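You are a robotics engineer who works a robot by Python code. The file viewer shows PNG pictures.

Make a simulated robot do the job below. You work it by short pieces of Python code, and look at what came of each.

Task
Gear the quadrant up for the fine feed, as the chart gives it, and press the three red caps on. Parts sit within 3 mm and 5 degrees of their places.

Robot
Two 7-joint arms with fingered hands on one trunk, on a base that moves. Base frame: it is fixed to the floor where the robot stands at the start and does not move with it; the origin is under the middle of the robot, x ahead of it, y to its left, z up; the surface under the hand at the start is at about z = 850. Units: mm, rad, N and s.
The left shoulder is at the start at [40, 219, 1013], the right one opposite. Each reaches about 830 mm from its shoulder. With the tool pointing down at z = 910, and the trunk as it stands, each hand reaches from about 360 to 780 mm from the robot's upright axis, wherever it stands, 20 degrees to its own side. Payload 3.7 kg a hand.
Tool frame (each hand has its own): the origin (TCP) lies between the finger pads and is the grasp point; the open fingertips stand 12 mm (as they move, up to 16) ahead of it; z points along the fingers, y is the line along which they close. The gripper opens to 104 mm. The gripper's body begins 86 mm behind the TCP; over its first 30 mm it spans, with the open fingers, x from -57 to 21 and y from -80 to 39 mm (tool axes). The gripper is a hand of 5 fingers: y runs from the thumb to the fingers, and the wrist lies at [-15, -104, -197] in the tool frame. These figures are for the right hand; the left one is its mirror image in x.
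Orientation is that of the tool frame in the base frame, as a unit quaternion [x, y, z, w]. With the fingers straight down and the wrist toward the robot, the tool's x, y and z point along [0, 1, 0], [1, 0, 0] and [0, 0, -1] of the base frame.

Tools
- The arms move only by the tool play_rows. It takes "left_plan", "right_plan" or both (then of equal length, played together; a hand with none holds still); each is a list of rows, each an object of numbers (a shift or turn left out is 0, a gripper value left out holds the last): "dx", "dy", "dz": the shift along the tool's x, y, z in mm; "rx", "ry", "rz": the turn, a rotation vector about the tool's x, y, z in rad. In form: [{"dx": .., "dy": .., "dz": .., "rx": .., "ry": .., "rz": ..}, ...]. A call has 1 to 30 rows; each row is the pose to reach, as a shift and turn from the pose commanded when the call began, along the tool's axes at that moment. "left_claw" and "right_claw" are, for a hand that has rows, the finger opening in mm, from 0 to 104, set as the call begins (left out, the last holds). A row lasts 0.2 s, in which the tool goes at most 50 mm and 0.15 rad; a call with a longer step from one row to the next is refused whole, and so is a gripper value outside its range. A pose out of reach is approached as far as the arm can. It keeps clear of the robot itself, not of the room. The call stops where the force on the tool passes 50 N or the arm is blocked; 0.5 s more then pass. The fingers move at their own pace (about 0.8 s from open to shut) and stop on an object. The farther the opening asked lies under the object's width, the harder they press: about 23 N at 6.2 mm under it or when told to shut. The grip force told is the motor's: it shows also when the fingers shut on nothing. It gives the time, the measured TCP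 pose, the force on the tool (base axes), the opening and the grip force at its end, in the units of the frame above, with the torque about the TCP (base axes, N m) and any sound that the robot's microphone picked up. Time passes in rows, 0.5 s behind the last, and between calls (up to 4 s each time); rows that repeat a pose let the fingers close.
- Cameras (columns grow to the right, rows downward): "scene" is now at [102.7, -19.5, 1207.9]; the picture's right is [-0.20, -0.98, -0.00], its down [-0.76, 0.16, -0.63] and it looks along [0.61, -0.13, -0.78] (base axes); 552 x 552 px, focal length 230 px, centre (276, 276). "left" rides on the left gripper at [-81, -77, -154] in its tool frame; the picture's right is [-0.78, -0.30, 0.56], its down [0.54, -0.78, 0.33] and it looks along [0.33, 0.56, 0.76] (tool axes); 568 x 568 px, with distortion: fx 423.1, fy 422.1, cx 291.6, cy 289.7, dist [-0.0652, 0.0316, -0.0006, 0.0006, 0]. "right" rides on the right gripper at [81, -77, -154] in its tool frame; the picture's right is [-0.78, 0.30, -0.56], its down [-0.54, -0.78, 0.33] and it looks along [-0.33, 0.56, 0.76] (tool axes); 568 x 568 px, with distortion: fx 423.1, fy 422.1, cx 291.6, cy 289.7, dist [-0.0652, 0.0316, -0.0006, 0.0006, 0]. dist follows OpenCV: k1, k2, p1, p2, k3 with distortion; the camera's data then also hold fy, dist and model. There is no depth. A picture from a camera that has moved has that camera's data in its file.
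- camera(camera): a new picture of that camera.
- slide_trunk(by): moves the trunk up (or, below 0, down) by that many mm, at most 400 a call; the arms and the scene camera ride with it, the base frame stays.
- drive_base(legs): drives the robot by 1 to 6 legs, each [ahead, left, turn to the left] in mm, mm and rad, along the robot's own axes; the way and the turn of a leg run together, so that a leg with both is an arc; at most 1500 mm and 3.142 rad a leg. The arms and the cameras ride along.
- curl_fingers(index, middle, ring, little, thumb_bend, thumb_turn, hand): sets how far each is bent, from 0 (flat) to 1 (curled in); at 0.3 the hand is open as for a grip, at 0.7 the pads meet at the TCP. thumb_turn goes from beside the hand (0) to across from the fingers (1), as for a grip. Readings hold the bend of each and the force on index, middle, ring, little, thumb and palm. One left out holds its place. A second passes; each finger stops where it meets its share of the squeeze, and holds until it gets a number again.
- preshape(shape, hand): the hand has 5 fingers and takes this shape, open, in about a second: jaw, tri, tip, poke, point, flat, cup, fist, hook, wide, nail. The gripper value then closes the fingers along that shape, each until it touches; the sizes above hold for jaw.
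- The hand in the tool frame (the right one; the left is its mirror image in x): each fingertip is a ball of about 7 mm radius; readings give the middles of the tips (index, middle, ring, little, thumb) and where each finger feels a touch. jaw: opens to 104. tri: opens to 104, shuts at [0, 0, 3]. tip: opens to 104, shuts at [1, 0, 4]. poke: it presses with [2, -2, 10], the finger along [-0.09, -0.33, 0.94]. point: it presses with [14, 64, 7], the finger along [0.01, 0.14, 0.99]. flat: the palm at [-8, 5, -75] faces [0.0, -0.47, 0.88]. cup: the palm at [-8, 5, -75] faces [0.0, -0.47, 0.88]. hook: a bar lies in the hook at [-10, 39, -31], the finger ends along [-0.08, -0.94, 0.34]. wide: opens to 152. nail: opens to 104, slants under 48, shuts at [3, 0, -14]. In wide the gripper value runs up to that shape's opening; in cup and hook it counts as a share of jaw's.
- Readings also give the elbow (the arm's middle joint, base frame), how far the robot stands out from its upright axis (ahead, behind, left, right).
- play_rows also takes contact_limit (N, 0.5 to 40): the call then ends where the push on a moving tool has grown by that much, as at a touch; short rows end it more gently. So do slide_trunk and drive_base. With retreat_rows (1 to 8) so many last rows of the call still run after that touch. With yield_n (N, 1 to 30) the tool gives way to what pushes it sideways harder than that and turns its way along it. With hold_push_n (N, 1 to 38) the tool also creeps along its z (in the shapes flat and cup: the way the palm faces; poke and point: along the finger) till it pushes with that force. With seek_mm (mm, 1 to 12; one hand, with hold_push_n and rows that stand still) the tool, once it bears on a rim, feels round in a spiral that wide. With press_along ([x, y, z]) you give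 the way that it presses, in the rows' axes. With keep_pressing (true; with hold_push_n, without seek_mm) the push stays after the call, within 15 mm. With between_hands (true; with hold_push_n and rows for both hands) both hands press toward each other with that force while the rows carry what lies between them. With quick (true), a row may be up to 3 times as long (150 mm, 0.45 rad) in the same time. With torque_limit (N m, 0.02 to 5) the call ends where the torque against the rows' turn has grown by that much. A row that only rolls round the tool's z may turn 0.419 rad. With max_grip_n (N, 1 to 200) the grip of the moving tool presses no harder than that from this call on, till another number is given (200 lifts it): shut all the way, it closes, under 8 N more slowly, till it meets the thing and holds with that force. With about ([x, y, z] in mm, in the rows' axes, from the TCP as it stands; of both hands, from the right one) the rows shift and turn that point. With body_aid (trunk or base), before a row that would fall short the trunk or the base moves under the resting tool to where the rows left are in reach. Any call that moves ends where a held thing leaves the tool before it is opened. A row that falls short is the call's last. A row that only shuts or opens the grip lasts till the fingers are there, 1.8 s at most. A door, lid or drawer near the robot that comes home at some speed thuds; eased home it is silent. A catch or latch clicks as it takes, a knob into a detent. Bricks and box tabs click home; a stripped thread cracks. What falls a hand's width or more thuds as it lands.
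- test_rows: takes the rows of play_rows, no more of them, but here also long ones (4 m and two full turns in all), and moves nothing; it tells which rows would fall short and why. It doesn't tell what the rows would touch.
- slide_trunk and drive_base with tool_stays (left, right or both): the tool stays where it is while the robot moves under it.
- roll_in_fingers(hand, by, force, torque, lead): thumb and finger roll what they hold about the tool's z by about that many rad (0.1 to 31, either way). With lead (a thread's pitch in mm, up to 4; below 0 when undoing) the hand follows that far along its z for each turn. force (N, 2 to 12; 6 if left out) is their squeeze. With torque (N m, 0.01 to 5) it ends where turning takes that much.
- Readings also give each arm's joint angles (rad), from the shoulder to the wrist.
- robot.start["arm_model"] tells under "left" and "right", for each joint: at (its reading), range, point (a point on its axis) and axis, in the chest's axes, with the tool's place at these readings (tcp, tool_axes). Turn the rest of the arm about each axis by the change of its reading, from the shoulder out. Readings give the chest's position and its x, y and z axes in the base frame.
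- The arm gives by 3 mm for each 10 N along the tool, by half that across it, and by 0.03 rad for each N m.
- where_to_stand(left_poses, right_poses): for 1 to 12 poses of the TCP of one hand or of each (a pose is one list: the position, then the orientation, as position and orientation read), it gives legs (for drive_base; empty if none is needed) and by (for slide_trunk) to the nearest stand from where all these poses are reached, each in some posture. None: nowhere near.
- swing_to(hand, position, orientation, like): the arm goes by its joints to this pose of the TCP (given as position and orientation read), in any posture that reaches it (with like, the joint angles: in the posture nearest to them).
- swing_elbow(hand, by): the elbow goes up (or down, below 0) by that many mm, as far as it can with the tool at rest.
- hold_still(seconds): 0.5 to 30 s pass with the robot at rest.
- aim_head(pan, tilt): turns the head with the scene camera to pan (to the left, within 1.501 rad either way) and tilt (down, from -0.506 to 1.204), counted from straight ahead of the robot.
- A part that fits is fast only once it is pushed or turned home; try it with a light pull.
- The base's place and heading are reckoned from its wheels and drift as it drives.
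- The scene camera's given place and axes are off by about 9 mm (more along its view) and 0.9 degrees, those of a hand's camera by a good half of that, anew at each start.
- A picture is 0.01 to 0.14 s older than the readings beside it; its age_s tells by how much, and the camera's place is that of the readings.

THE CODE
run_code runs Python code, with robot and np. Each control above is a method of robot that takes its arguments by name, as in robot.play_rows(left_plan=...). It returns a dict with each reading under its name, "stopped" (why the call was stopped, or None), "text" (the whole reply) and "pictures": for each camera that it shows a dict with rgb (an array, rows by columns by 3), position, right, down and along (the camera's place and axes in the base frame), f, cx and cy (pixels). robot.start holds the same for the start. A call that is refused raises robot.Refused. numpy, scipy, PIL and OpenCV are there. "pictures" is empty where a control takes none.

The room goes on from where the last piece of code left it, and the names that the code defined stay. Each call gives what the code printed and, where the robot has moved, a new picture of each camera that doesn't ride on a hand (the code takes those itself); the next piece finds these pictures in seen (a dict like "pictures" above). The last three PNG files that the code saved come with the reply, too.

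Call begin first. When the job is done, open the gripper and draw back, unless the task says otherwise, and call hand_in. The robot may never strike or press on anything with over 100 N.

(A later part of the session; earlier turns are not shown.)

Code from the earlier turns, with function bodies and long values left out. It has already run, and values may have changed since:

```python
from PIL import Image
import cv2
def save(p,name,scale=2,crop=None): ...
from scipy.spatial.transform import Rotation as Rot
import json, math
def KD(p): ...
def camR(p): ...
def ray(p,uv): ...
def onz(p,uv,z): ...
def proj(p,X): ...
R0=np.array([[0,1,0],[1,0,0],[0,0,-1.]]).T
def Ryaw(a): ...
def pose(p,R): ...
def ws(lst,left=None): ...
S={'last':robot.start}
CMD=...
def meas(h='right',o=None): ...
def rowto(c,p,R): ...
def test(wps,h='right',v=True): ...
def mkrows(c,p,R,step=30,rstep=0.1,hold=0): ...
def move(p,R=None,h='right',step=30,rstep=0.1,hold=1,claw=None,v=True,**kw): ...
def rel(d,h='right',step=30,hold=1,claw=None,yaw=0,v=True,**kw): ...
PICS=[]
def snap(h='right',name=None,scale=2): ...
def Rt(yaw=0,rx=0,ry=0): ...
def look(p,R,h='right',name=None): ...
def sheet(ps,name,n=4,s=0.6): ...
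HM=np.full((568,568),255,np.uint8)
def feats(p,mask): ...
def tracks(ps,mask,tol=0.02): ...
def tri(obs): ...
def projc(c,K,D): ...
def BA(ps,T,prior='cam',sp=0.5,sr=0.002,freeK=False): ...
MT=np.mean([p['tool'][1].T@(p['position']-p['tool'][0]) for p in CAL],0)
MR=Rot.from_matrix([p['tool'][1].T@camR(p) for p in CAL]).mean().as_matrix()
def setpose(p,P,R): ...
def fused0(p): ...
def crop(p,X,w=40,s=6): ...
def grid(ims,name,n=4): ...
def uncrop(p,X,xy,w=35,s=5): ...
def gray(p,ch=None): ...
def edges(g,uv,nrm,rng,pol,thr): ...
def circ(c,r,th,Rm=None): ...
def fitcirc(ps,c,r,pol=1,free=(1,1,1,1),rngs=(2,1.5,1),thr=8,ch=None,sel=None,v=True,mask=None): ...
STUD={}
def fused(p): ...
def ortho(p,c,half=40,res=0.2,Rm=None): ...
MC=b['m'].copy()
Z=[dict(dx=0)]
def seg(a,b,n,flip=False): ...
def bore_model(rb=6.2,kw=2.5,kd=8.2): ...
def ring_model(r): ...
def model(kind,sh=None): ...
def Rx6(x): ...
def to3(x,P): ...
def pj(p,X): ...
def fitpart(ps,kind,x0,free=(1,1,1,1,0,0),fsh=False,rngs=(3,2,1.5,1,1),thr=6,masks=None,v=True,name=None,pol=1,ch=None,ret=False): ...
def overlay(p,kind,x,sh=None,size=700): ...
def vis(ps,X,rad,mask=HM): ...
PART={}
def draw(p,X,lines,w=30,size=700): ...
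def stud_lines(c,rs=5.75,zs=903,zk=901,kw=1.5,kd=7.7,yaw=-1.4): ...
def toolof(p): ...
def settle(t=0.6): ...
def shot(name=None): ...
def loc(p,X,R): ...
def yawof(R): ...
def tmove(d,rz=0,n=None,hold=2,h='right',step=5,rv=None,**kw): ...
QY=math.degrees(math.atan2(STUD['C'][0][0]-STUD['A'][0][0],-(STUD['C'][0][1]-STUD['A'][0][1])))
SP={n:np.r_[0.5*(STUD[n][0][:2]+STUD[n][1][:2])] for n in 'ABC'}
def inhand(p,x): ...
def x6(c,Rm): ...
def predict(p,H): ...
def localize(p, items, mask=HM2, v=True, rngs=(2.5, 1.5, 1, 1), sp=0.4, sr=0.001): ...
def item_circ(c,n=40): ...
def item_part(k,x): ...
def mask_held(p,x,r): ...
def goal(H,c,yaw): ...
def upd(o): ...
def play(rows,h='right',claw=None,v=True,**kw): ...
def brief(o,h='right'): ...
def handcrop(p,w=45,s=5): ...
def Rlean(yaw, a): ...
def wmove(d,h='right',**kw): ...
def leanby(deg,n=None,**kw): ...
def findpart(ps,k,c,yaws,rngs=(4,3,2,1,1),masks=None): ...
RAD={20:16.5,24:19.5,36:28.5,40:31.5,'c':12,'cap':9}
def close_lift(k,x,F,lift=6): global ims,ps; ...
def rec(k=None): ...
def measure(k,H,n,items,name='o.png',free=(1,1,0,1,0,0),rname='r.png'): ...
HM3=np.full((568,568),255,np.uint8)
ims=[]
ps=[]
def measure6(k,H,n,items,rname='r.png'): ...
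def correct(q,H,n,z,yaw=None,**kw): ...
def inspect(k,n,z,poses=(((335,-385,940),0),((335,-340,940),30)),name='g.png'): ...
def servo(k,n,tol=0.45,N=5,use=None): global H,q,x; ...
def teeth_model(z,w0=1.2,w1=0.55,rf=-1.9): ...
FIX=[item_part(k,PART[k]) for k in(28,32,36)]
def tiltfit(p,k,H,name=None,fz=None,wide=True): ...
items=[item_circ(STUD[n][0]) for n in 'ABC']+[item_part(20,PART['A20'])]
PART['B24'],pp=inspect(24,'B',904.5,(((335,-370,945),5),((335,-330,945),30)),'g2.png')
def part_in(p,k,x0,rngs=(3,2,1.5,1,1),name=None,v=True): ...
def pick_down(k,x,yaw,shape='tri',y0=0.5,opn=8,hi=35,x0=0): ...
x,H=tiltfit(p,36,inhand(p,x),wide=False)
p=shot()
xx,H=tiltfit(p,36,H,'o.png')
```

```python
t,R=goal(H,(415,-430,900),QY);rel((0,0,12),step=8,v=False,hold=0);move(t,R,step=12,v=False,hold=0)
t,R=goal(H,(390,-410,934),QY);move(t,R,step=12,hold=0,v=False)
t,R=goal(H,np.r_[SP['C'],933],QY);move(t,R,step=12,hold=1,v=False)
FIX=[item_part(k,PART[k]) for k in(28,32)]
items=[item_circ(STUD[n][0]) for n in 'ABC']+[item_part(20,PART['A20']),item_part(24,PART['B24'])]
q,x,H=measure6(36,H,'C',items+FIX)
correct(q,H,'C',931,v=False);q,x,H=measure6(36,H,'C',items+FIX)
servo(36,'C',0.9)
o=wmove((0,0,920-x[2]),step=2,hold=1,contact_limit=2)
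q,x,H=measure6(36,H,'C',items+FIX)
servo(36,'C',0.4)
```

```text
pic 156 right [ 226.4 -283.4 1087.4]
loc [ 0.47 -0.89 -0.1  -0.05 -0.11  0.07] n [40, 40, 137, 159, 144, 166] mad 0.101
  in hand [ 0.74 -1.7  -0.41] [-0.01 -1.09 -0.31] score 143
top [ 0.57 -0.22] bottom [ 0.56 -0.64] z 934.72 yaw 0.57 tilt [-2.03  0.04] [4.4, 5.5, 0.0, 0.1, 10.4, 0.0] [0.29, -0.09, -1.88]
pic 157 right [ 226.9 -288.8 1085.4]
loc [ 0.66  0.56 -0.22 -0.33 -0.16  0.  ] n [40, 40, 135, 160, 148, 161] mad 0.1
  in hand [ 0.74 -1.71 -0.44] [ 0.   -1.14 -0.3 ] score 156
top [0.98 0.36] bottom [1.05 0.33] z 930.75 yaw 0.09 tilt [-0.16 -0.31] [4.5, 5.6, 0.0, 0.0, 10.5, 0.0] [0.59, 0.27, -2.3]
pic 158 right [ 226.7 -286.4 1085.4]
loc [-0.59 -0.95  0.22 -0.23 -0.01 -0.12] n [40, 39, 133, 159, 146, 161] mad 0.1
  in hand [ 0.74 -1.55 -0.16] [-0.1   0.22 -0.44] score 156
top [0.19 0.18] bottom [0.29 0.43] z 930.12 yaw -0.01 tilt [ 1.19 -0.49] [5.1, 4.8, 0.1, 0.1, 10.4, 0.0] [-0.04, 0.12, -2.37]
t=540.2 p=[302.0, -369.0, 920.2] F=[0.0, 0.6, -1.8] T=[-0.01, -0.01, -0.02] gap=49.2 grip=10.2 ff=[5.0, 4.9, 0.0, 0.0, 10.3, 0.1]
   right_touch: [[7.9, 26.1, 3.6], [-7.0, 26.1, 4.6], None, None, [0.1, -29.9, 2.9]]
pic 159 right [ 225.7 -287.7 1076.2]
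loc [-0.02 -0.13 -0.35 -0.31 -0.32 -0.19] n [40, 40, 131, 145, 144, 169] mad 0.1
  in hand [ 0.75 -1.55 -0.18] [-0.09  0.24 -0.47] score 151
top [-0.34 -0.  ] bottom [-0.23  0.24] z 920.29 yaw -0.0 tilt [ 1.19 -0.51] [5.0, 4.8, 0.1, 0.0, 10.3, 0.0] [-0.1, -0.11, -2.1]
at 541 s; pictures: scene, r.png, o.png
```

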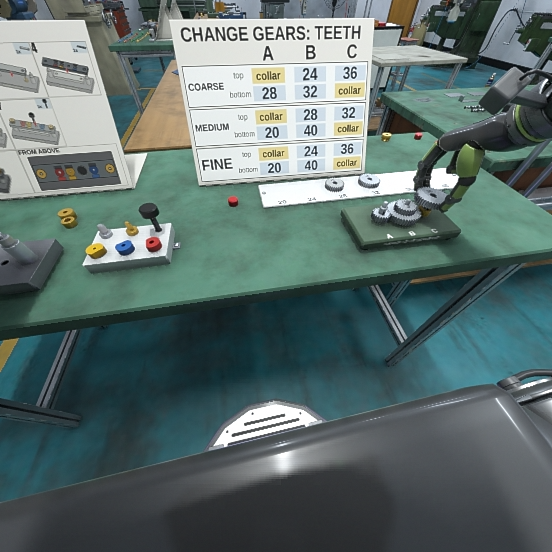

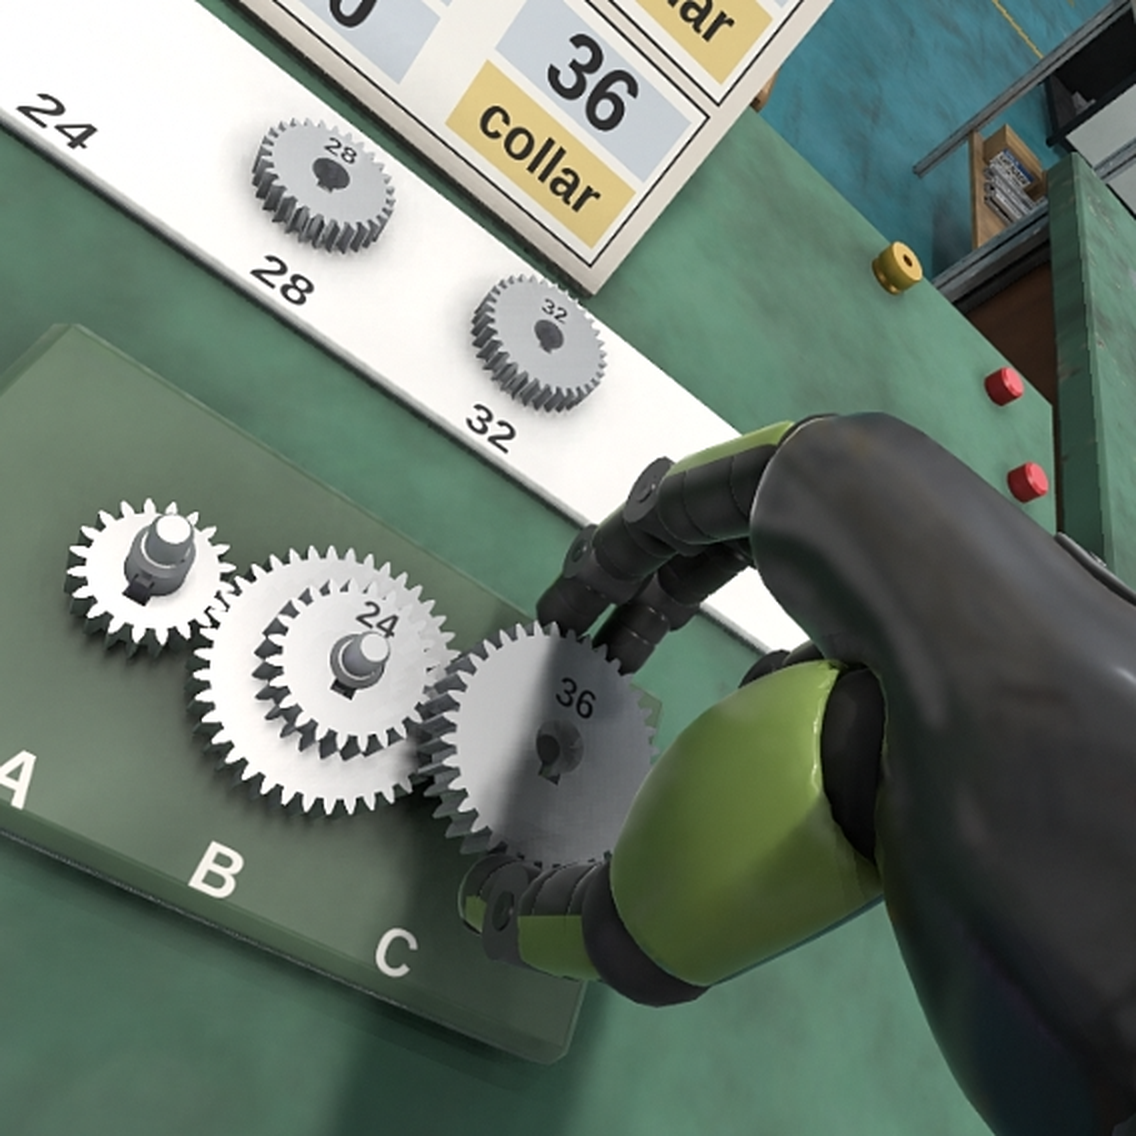

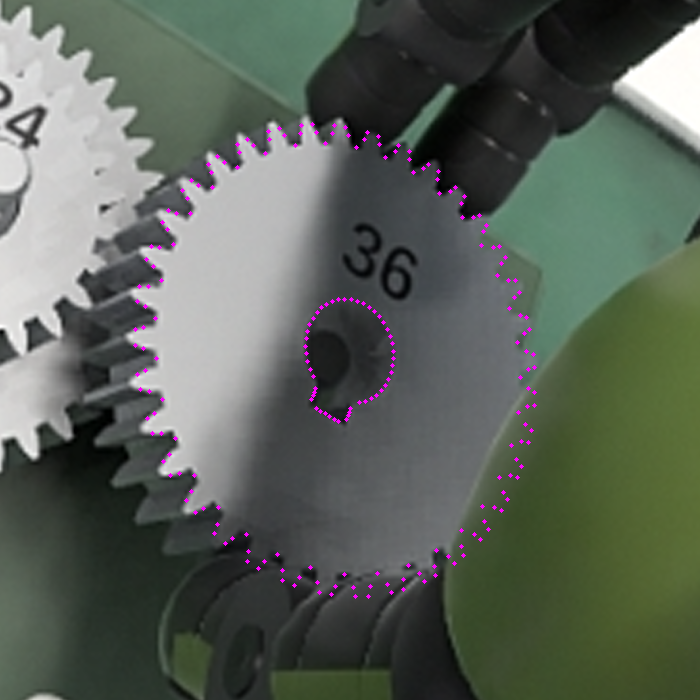

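```python
correct(q,H,'C',919,v=False);q,x,H=measure6(36,H,'C',items+FIX)
servo(36,'C',0.4)
o=wmove((0,0,903.2-x[2]),step=0.8,hold=1,contact_limit=3)
q,x,H=measure6(36,H,'C',items+FIX)
```

```text
pic 160 right [ 228.2 -284.9 1072.4]
loc [-0.22 -0.4   0.52 -0.17  0.04 -0.01] n [40, 39, 131, 144, 146, 169] mad 0.1
  in hand [ 0.69 -1.47 -0.01] [-0.1   0.24 -0.49] score 143
top [ 0.75 -0.39] bottom [ 0.75 -0.39] z 918.58 yaw -0.0 tilt [0.02 0.01] [5.1, 4.8, 0.0, 0.0, 10.3, 0.1] [0.08, -0.34, -2.05]
pic 161 right [ 227.9 -285.3 1073.9]
loc [-0.55  0.4   0.08 -0.33 -0.08 -0.01] n [40, 39, 131, 145, 146, 173] mad 0.1
  in hand [ 0.72 -1.5  -0.07] [-0.09  0.28 -0.48] score 148
top [-0.67 -0.1 ] bottom [-0.68 -0.09] z 918.92 yaw -0.0 tilt [0.08 0.05] [5.2, 4.8, 0.0, 0.1, 10.3, 0.0] [0.11, 0.09, -1.84]
pic 162 right [ 228.1 -284.5 1074.4]
loc [ 0.29  0.03  0.34 -0.23 -0.09  0.07] n [40, 39, 130, 144, 147, 172] mad 0.101
  in hand [ 0.71 -1.5  -0.06] [-0.1   0.28 -0.45] score 147
top [0.58 0.31] bottom [0.57 0.32] z 919.46 yaw -0.0 tilt [0.05 0.05] [5.2, 4.8, 0.1, 0.0, 10.3, 0.1] [-0.1, 0.12, -1.87]
pic 163 right [ 227.7 -284.4 1073.1]
loc [-0.15  0.4   0.59 -0.25 -0.26 -0.02] n [40, 39, 133, 136, 146, 170] mad 0.1
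  in hand [ 0.72 -1.51 -0.07] [-0.11  0.27 -0.44] score 148
top [-0.18  1.1 ] bottom [-0.2   1.11] z 919.13 yaw -0.02 tilt [0.06 0.06] [5.1, 4.8, 0.1, 0.0, 10.2, 0.1] [0.11, -0.11, -1.85]
pic 164 right [ 226.7 -284.7 1073.1]
loc [ 0.14 -0.56 -0.04 -0.31 -0.    0.13] n [40, 39, 131, 145, 144, 170] mad 0.1
  in hand [ 0.7  -1.47 -0.03] [-0.08  0.26 -0.48] score 147
top [-0.39 -0.25] bottom [-0.4  -0.24] z 918.89 yaw 0.01 tilt [0.04 0.05] [5.1, 4.7, 0.1, 0.0, 10.3, 0.0] [-0.22, 0.22, -1.86]
pic 165 right [ 226.7 -284.7 1073. ]
loc [ 0.14 -0.55  0.   -0.3   0.    0.11] n [40, 39, 130, 146, 143, 169] mad 0.1
  in hand [ 0.69 -1.47 -0.01] [-0.09  0.29 -0.48] score 149
top [-0.38 -0.26] bottom [-0.39 -0.24] z 918.86 yaw 0.01 tilt [0.06 0.05] [5.1, 4.8, 0.0, 0.1, 10.3, 0.1] [0.2, -0.02, -1.78]
t=553.5 p=[301.6, -369.5, 905.3] F=[0.2, 1.0, -0.1] T=[-0.01, -0.01, 0.0] gap=49.2 grip=10.4 ff=[4.9, 4.9, 0.0, 0.0, 10.4, 0.1]
   right_touch: [[7.8, 26.4, 3.9], [-7.5, 25.8, 4.2], None, None, [0.7, -30.0, 2.4]]
   stopped in row 21 (right hand): the force on the tool changed by as much as was asked; the commanded pose now lies on the row's line, as far along as the tool got
pic 166 right [ 228.5 -286.1 1060.2]
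loc [-0.11  0.52 -0.39 -0.1   0.09  0.15] n [40, 40, 131, 133, 146, 177] mad 0.1
  in hand [ 0.97 -1.52 -0.09] [-0.32  0.28 -0.52] score 131
top [ 0.11 -0.13] bottom [ 0.11 -0.12] z 905.25 yaw -0.22 tilt [0.05 0.02] [4.9, 4.9, 0.0, 0.0, 10.3, 0.0] [0.01, 0.28, -0.32]
at 554 s; pictures: scene, r.png, o.png
```

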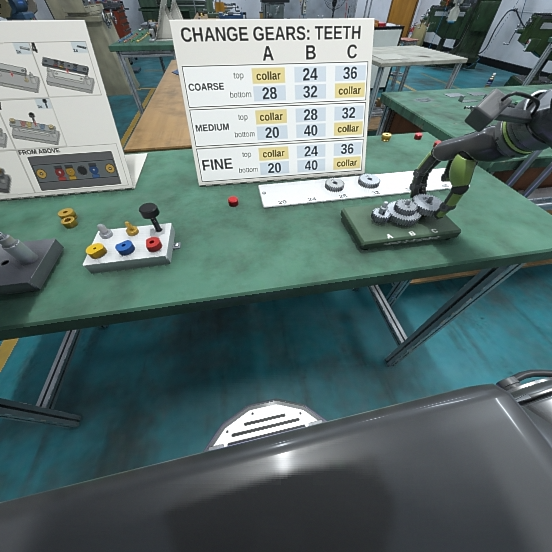

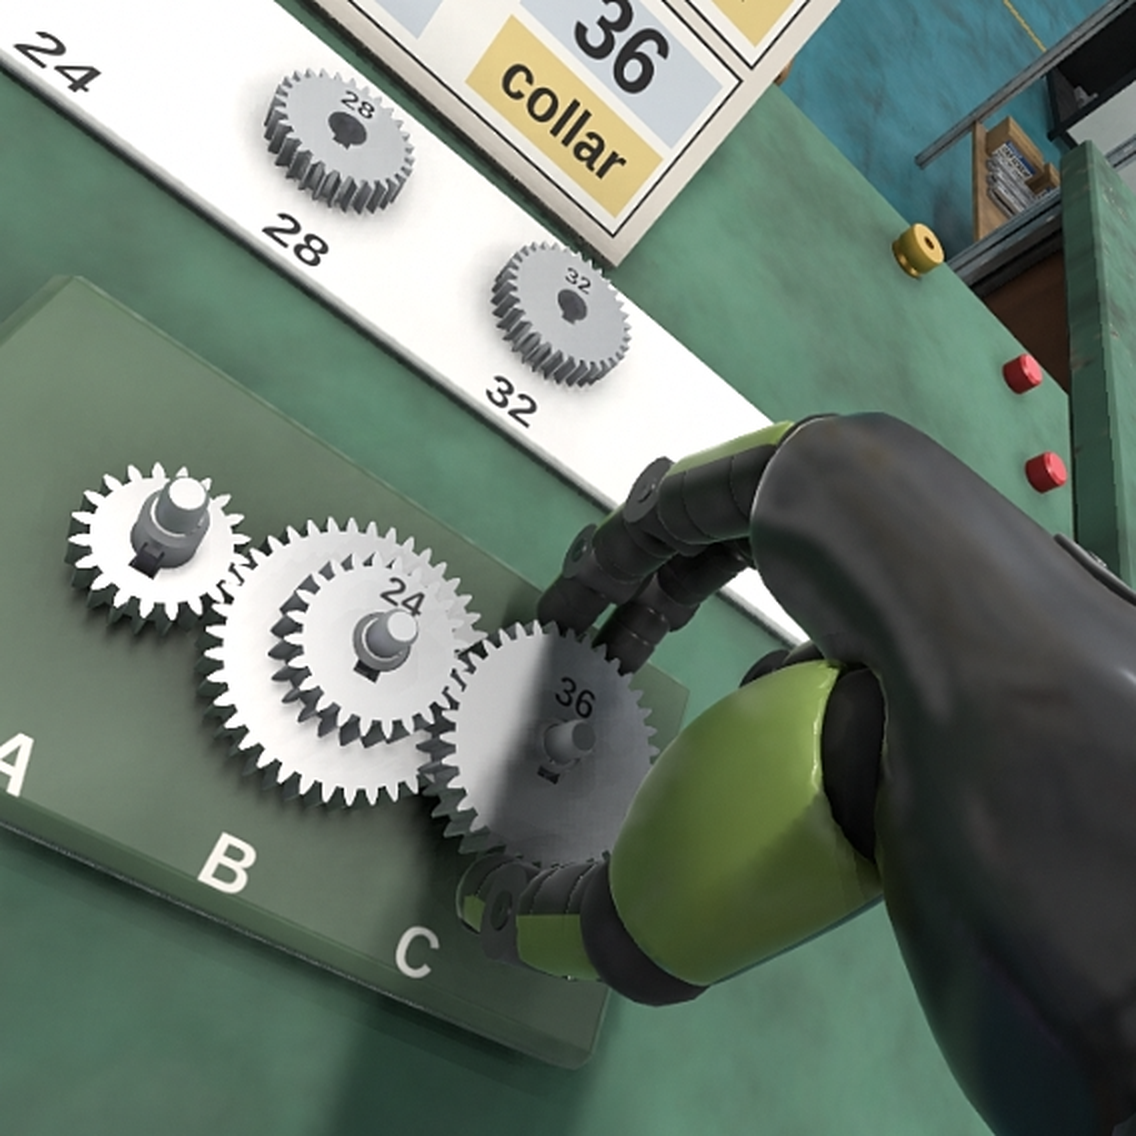

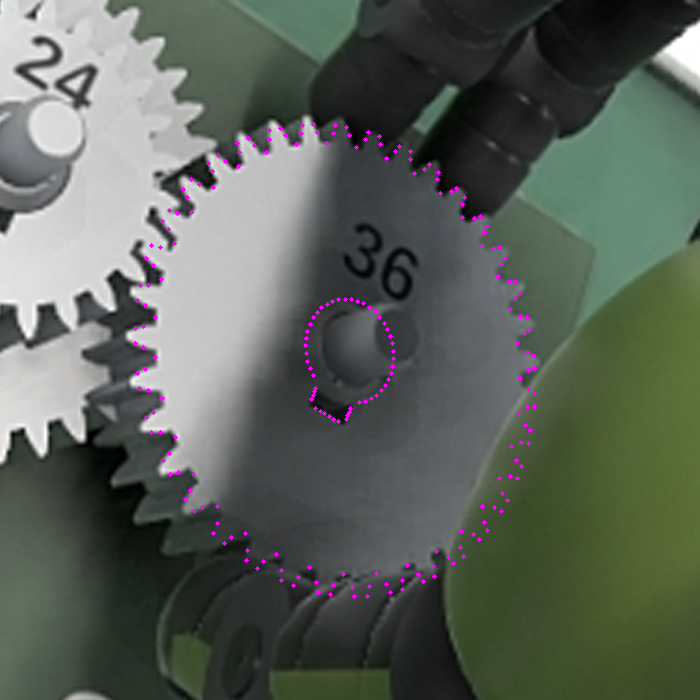

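```python
o=play(Z*4,claw=72,v=False)
wmove((0,0,42),step=10,v=False)
PART['C36'],pp=inspect(36,'C',905,(((335,-415,945),5),((335,-380,945),30)),'g2.png')
move((330,-450,1000),R0,v=False)
CMD['left']=meas('left')
views=[((400,350,1000),Rt(0)),((420,330,965),Rt(-25)),((420,300,965),Rt(-55)),((420,380,970),Rt(25)),((410,340,985),Rt(-10,-15,12)),((430,330,985),Rt(-30,12,-10)),((400,280,990),Rt(0,-12,10)),((430,350,965),Rt(-75)),((440,345,965),Rt(0))]
test(views,'left')
```

```text
pic 167 right [ 250.4 -339.4 1097. ]
loc [-0.24  0.16  0.98 -0.01 -0.12  0.12] n [40, 40, 94] mad 0.194
pic 168 right [ 227.5 -348.4 1099.1]
loc [ 0.04 -0.13  0.27  0.07 -0.07  0.07] n [40, 40, 40, 127, 142] mad 0.196
36 [ 300.26 -368.37  905.41   -1.5     0.11   -0.08]  n 446 mad 0.099
off [-0.01 -0.04] z 905.4121308782103 yaw -0.09874607957012804
every row is in reach
left fingertips at the last pose, as now bent (base frame): [[498.0, 340.0, 963.0], [499.0, 357.0, 962.0], [500.0, 374.0, 966.0], [497.0, 389.0, 985.0], [381.0, 346.0, 964.0]]
at 563 s; pictures: scene, g2.png
```

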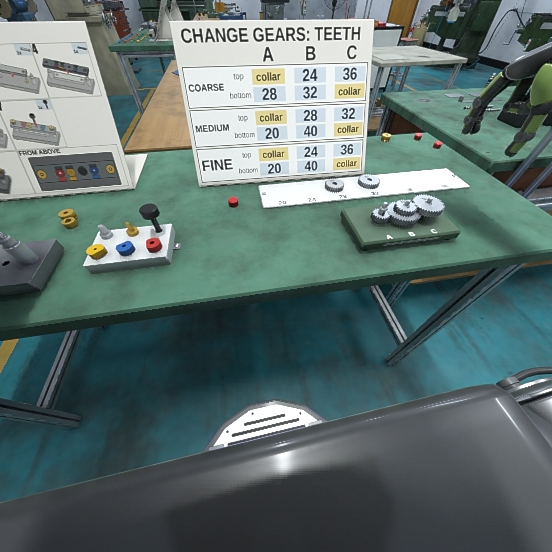

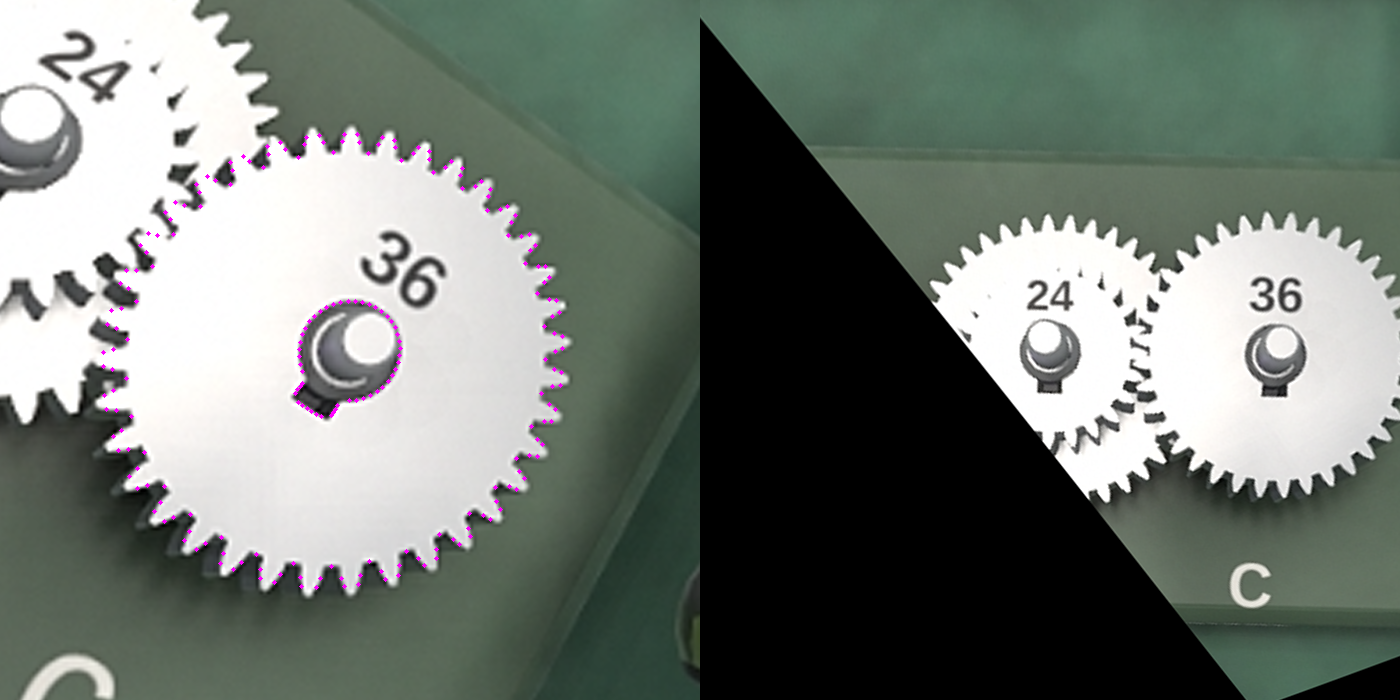

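```python
ps0=robot.start['pictures']['scene']
print('post',tri([(PICS[1],(536,521.5)),(ps0,(4,318))]),'knob',tri([(ps0,(388/2.5,690/2.5)),(seen['scene'],(149,209))]))
CL=[look(p,R,'left') for p,R in views]
sheet(CL,'sheet.png',3,0.8)
```

```text
post [322.87 327.48 923.44] knob [378.82 128.79 909.42]
pic 169 left [ 324.1  271.7 1156. ]
pic 170 left [ 314.9  290.9 1118.1]
pic 171 left [ 307.9  317.5 1115.9]
pic 172 left [ 383.1  274.  1122.9]
pic 173 left [ 356.6  313.7 1164.7]
pic 174 left [ 299.8  269.9 1110.7]
pic 175 left [ 352.9  232.9 1168. ]
pic 176 left [ 333.2  405.2 1117.6]
pic 177 left [ 362.4  265.8 1116.9]
at 591 s; pictures: scene, sheet.png
```

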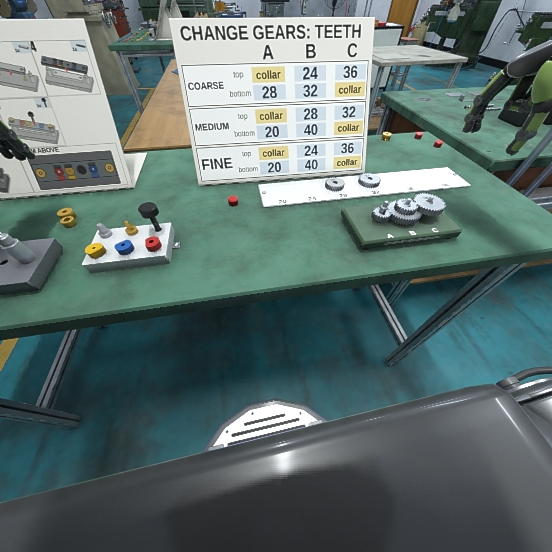

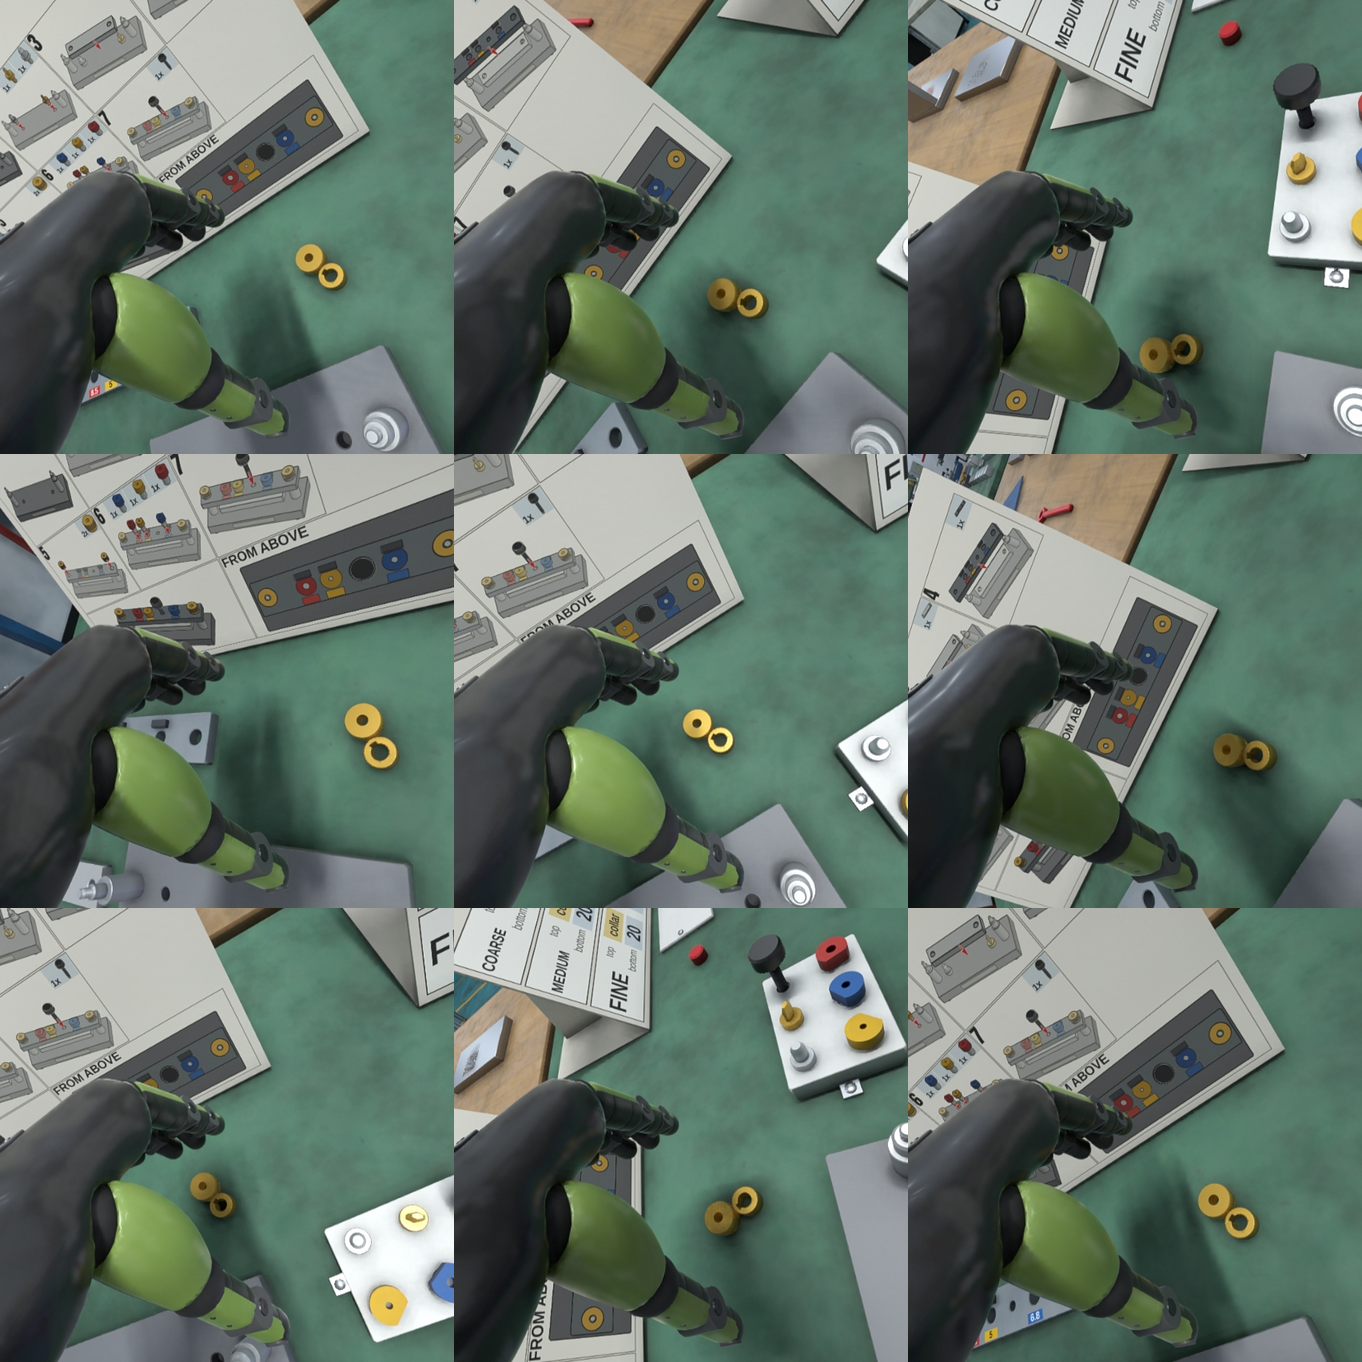

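```python
CALIB={'right':(MT,MR,MC)}
MTl=np.mean([p['tool'][1].T@(p['position']-p['tool'][0]) for p in CL],0);MRl=Rot.from_matrix([p['tool'][1].T@camR(p) for p in CL]).mean().as_matrix();print(MTl)
CALIB['left']=(MTl,MRl,np.zeros(6))
def fused0(p):
    mt,mr,mc=CALIB[p['h']];t,R=p['tool']
    return setpose(p,0.55*np.array(p['position'])+0.45*(t+R@mt),Rot.from_matrix([camR(p),R@mr]).mean([0.6,0.4]).as_matrix())
def fused(p):
    mt,mr,mc=CALIB[p['h']];q=fused0(p);R=camR(q)
    return setpose(p,q['position']+R@mc[:3],R@Rot.from_rotvec(mc[3:]/200).as_matrix())
def toolof(p):
    mt,mr,mc=CALIB[p['h']]
    R=camR(p)@Rot.from_rotvec(mc[3:]/200).as_matrix().T;P=p['position']-R@mc[:3];Rt_=R@mr.T
    return P-Rt_@mt,Rt_
HML=np.roll(HM[:,::-1],0,1).copy();HML=cv2.erode(HML,np.ones((15,15),np.uint8))
TL=tracks(CL,HML)
bl=BA([fused0(p) for p in CL],TL,'cam',sp=0.37,sr=0.0008);CALIB['left']=(MTl,MRl,bl['m'].copy())
CLB=[setpose(p,P,R) for p,P,R in zip(CL,bl['Pc'],bl['Rc'])]
c=tri([(CLB[0],np.array([331,275])/0.8),(CLB[3],np.array([380,752-454])/0.8),(CLB[7],np.array([745-454,1200-908])/0.8)])
nut=tri([(CLB[0],np.array([309,258])/0.8),(CLB[3],np.array([362,719-454])/0.8),(CLB[7],np.array([721-454,1217-908])/0.8)]);print(c,nut)
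x=findpart([CLB[3],CLB[8]],'c',c,range(-180,-100,10))
x=fitpart(CLB,'c',x,rngs=(1.5,1,1));PART['c2']=x
nt=fitcirc(CLB,nut,13,1,ch=(0.8,0.5,-0.3),rngs=(3,2,1,1))
grid([ortho(CLB[8],x[:3],35,0.1),ortho(CLB[7],np.r_[x[:2]-[30,40],862],175,0.5)],'g.png',2)
```

```text
[ -80.    -77.61 -153.3 ]
cam tracks 194 obs 725 it 26 cost 696.6118308376812 med px 0.1485718723901394
 mount [ 0.11 -3.98  2.25] [-0.01  0.33 -0.06] k [-0.  0.  0.]  e std [0.31 0.2  0.14 0.05 0.08 0.07]
[438.1  323.07 861.38] [462.41 333.16 863.68]
c (array([ 438.13,  323.25,  861.38, -146.08,    0.  ,    0.  ]), np.float64(163.43689914004818))
c [ 437.93  323.07  862.43 -146.11    0.      0.  ]  n 971 mad 0.201
circle [462.1  332.82 866.15  13.37] n 618 mad 0.197
at 591 s; pictures: g.png
```

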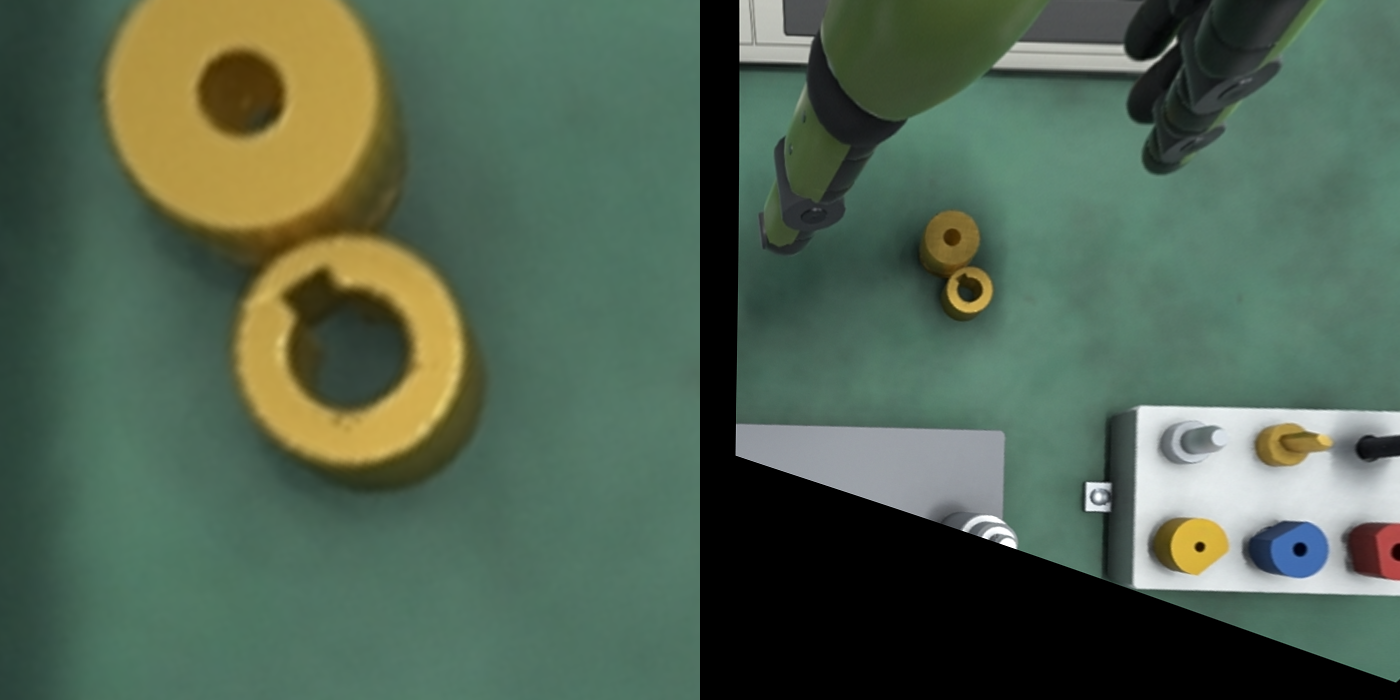

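```python
CMD['left']=meas('left');CMD['right']=meas('right')
print('knob',tri([(CLB[2],np.array([1297-908,85])/0.8),(CLB[7],np.array([767-454,952-908])/0.8)]),'cap',tri([(CLB[2],np.array([1230-908,31])/0.8),(CLB[7],np.array([698-454,953-908])/0.8)]))
print('tray',onz(CLB[7],np.array([(765-454,978-908),(852-454,935-908),(796-454,1090-908)])/0.8,875))
for st in [(340,-70),(370,-70),(340,-100)]:
  for a in (-30,-15,0):
    wp=[((438,323,900),Ryaw(-75)),((438,323,862),Ryaw(-75)),((425,300,875),Ryaw(-75)),((455,220,875),Ryaw(-60)),((455,70,875),Ryaw(-45)),((380,10,875),Ryaw(-30)),((st[0],st[1],875),Ryaw(a)),((st[0],st[1],862),Ryaw(a))]
    o=test(wp,'left',v=False);print('L',st,a,o['text'].split('\n')[0][:130])
  for a in (-50,-30,0,60):
    o=test([((330,-200,960),Ryaw(0)),((st[0],st[1],920),Ryaw(a)),((st[0],st[1],862),Ryaw(a))],v=False);print('R',st,a,o['text'].split('\n')[0][:130])
```

```text
knob [356.59 136.47 917.49] cap [443.26  -7.   862.13]
tray [[370.7  114.19 875.  ]
 [289.05 120.7  875.  ]
 [372.57 249.92 875.  ]]
L (340, -70) -30 every row is in reach
L (340, -70) -15 every row is in reach
L (340, -70) 0 every row is in reach
R (340, -70) -50 right hand would fall short: row 2, 3 (row 2: joint 2 at its end (1 is at the shoulder); short by 61.0 mm and 0.384 rad; another p
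R (340, -70) -30 right hand would fall short: row 2, 3 (row 2: joint 2 at its end (1 is at the shoulder); short by 45.0 mm and 0.175 rad; another p
R (340, -70) 0 right hand would fall short: row 2, 3 (row 2: joint 2 at its end (1 is at the shoulder); short by 5.0 mm and 0.0 rad; another post
R (340, -70) 60 every row is in reach
L (370, -70) -30 every row is in reach
L (370, -70) -15 every row is in reach
L (370, -70) 0 every row is in reach
R (370, -70) -50 right hand would fall short: row 2, 3 (row 2: joint 2 at its end (1 is at the shoulder); short by 66.0 mm and 0.401 rad; another p
R (370, -70) -30 right hand would fall short: row 2, 3 (row 2: joint 2 at its end (1 is at the shoulder); short by 50.0 mm and 0.192 rad; another p
R (370, -70) 0 right hand would fall short: row 2, 3 (row 2: joint 2 at its end (1 is at the shoulder); short by 12.0 mm and 0.0 rad; another pos
R (370, -70) 60 every row is in reach
L (340, -100) -30 every row is in reach
L (340, -100) -15 every row is in reach
L (340, -100) 0 every row is in reach
R (340, -100) -50 right hand would fall short: row 2, 3 (row 2: joint 2 at its end (1 is at the shoulder); short by 40.0 mm and 0.314 rad; another p
R (340, -100) -30 right hand would fall short: row 2, 3 (row 2: joint 2 at its end (1 is at the shoulder); short by 22.0 mm and 0.105 rad; another p
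R (340, -100) 0 every row is in reach
R (340, -100) 60 every row is in reach
at 591 s; pictures: scene
```

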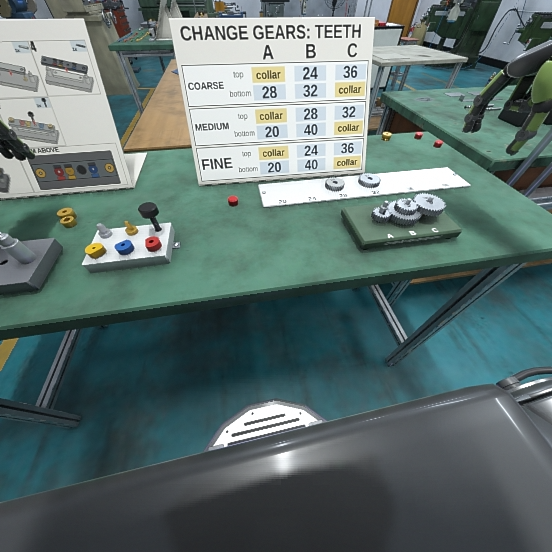

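```python
def shot(name=None,h='right'):
    settle();return fused(snap(h,name))
def pick_down(k,x,yaw,shape='tri',y0=0.5,opn=8,hi=35,x0=0,h='right'):
    D=2*RAD[k]
    if S['last'][h+'_shape']!=shape: upd(robot.preshape(shape=shape,hand=h))
    move(np.r_[x[:2],x[2]+hi],Ryaw(yaw),h,claw=D+opn+6,v=False)
    move(np.r_[x[:2],x[2]+18],Ryaw(yaw),h,step=10,v=False)
    p=shot(h=h);x,H=part_in(p,k,x);d=H[0];print('in tool',d)
    tmove((d[0]-x0,d[1]-y0,0),h=h,claw=D+opn,v=False)
    o=tmove((0,0,d[2]-2.5),h=h,step=3,contact_limit=2.5,v=False,hold=0)
    if o['stopped']: return shot(h=h),x
    for i in range(3):
        p=shot(h=h);x,H=part_in(p,k,x,v=False);d=H[0];print('in tool',d)
        if abs(d[0]-x0)<0.7 and abs(d[1]-y0)<1.0: break
        tmove(((d[0]-x0)*0.7,(d[1]-y0)*0.7,0),h=h,v=False)
    o=tmove((0,0,7),h=h,step=0.75,hold=0,contact_limit=2)
    p=shot(h=h);x,H=part_in(p,k,x);print('in tool',H[0])
    return p,x
def rec(k=None,h='right'):
    p=shot(h=h);ps.append(p);w,s=(45,7) if k in(None,'c','cap') else (63,5) if k<30 else (105,3)
    ims.append(np.clip(255*(handcrop(p,w,s)/255.)**0.7,0,255).astype(np.uint8));o=S['last'];print('   ',o['clock'],o[h+'_finger_gap'],o[h+'_finger forces'],o.get(h+'_touch'),o.get(h+'_mean force'))
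def close_lift(k,x,F,lift=6,h='right',away=(0,0,0)):
    global ims,ps
    ims=[];ps=[]
    o=play(Z*9,h,claw=0,max_grip_n=F,hold_push_n=2)
    rec(k,h);x,H=part_in(ps[-1],k,x);print('closed',H[0],x6(H[0],R0@H[1])[3:])
    wmove(np.array(away)+[0,0,lift],h,step=3,v=False);rec(k,h)
    settle(2);rec(k,h)
    for p in ps[1:]:
        xx,HH=part_in(p,k,predict(p,H),v=False);print('lifted',HH[0],x6(HH[0],R0@HH[1])[3:])
    ims.append(cv2.resize(overlay(ps[-1],k,xx),ims[0].shape[:2]))
    grid(ims,'g.png',2)
    return HH
move((438,323,950),Ryaw(-73),'left',v=False)
p,x=pick_down('c',PART['c2'].copy(),-73,h='left',hi=45)
save(p,'l.png',2);print(S['last']['left_fingertips'])
```

```text
pic 178 left [ 336.8  373.8 1032.4]
c [ 437.56  323.76  862.43 -145.68    0.      0.  ] score 63
in tool [ 0.96  0.18 16.23]
pic 179 left [ 337.1  373.8 1018.7]
in tool [0.28 0.22 2.42]
t=602.9 p=[438.3, 324.1, 862.1] F=[0.0, -0.2, -0.2] T=[0.0, 0.0, 0.01] gap=32.2 grip=0.0 ff=[0.3, 0.1, 0.0, 0.0, 0.0, 0.1]
   left_touch: [[-11.8, 24.2, 11.9], None, None, None, None]
   stopped in row 8 (left hand): the force on the tool changed by as much as was asked; the commanded pose now lies on the row's line, as far along as the tool got
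pic 180 left [ 337.1  374.1 1015.9]
c [ 438.38  324.02  862.43 -143.53    0.      0.  ] score 54
in tool [ 0.9   0.61 -0.23]
[[-8.7, 24.4, 3.9], [9.3, 22.9, 4.5], [24.2, -7.6, -56.1], [36.3, -8.8, -62.6], [1.2, -24.0, 2.5]]
at 604 s; pictures: scene, l.png
```

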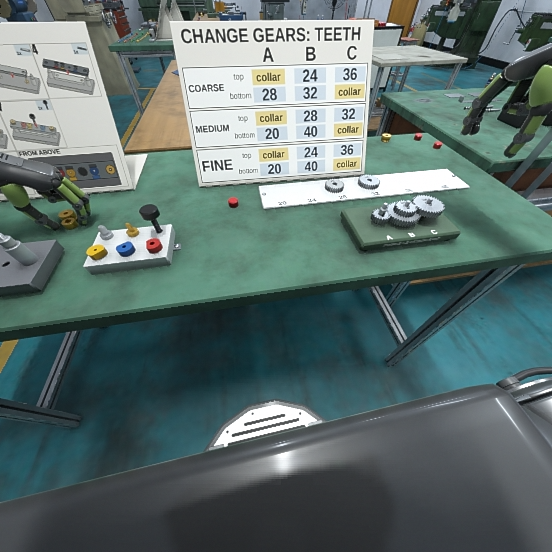

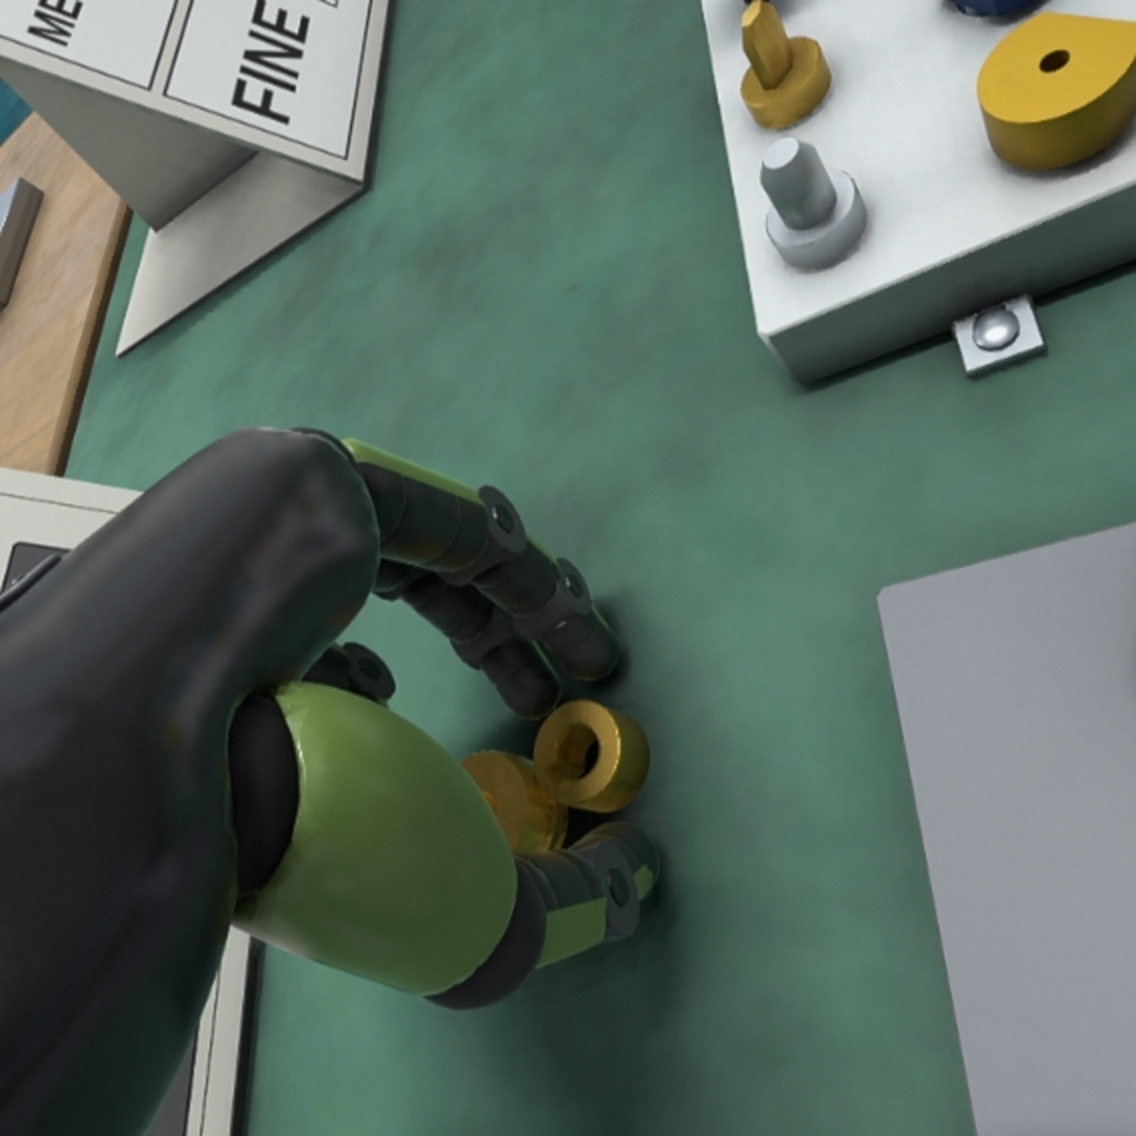

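```python
H=close_lift('c',x,5,5,'left',away=(-6,-2.5,0))
```

```text
t=606.5 p=[438.3, 324.2, 861.9] F=[-0.4, 0.16, 2.24] T=[0.01, -0.04, -0.01] gap=16.3 grip=4.9 ff=[2.4, 3.4, 0.1, 0.0, 5.3, 0.0]
   left_touch: [[-5.6, 10.1, 5.5], [7.2, 9.9, 4.8], None, None, [-1.0, -11.8, 3.7]]
pic 181 left [ 337.   374.  1015.7]
    607.1 16.3 [2.3, 3.5, 0.0, 0.0, 5.3, 0.0] [[-4.7, 9.7, 5.0], [7.3, 9.9, 5.3], None, None, [0.1, -11.7, 4.4]] [-0.5, 0.45, 2.15]
c [ 438.34  325.04  862.43 -142.27    0.      0.  ] score 42
closed [ 1.25 -0.5  -0.35] [-69.41  -0.16  -0.36]
pic 182 left [ 331.4  370.8 1020.4]
    608.8 16.4 [1.7, 2.9, 0.0, 0.0, 4.6, 0.0] [[-4.6, 9.6, 3.6], [7.3, 10.2, 4.4], None, None, [1.4, -11.3, 2.7]] [-0.26, 0.43, -0.71]
pic 183 left [ 331.4  370.7 1020.4]
    611.4 16.7 [1.4, 3.3, 0.0, 0.0, 4.7, 0.1] [[-4.5, 9.8, 3.9], [7.3, 10.4, 3.9], None, None, [1.1, -10.6, 3.3]] [0.44, -0.32, -0.33]
lifted [ 1.64 -0.48 -0.35] [-67.36  -0.16  -0.36]
lifted [ 2.1  -0.47 -0.35] [-68.53  -0.16  -0.36]
at 611 s; pictures: scene, g.png
```

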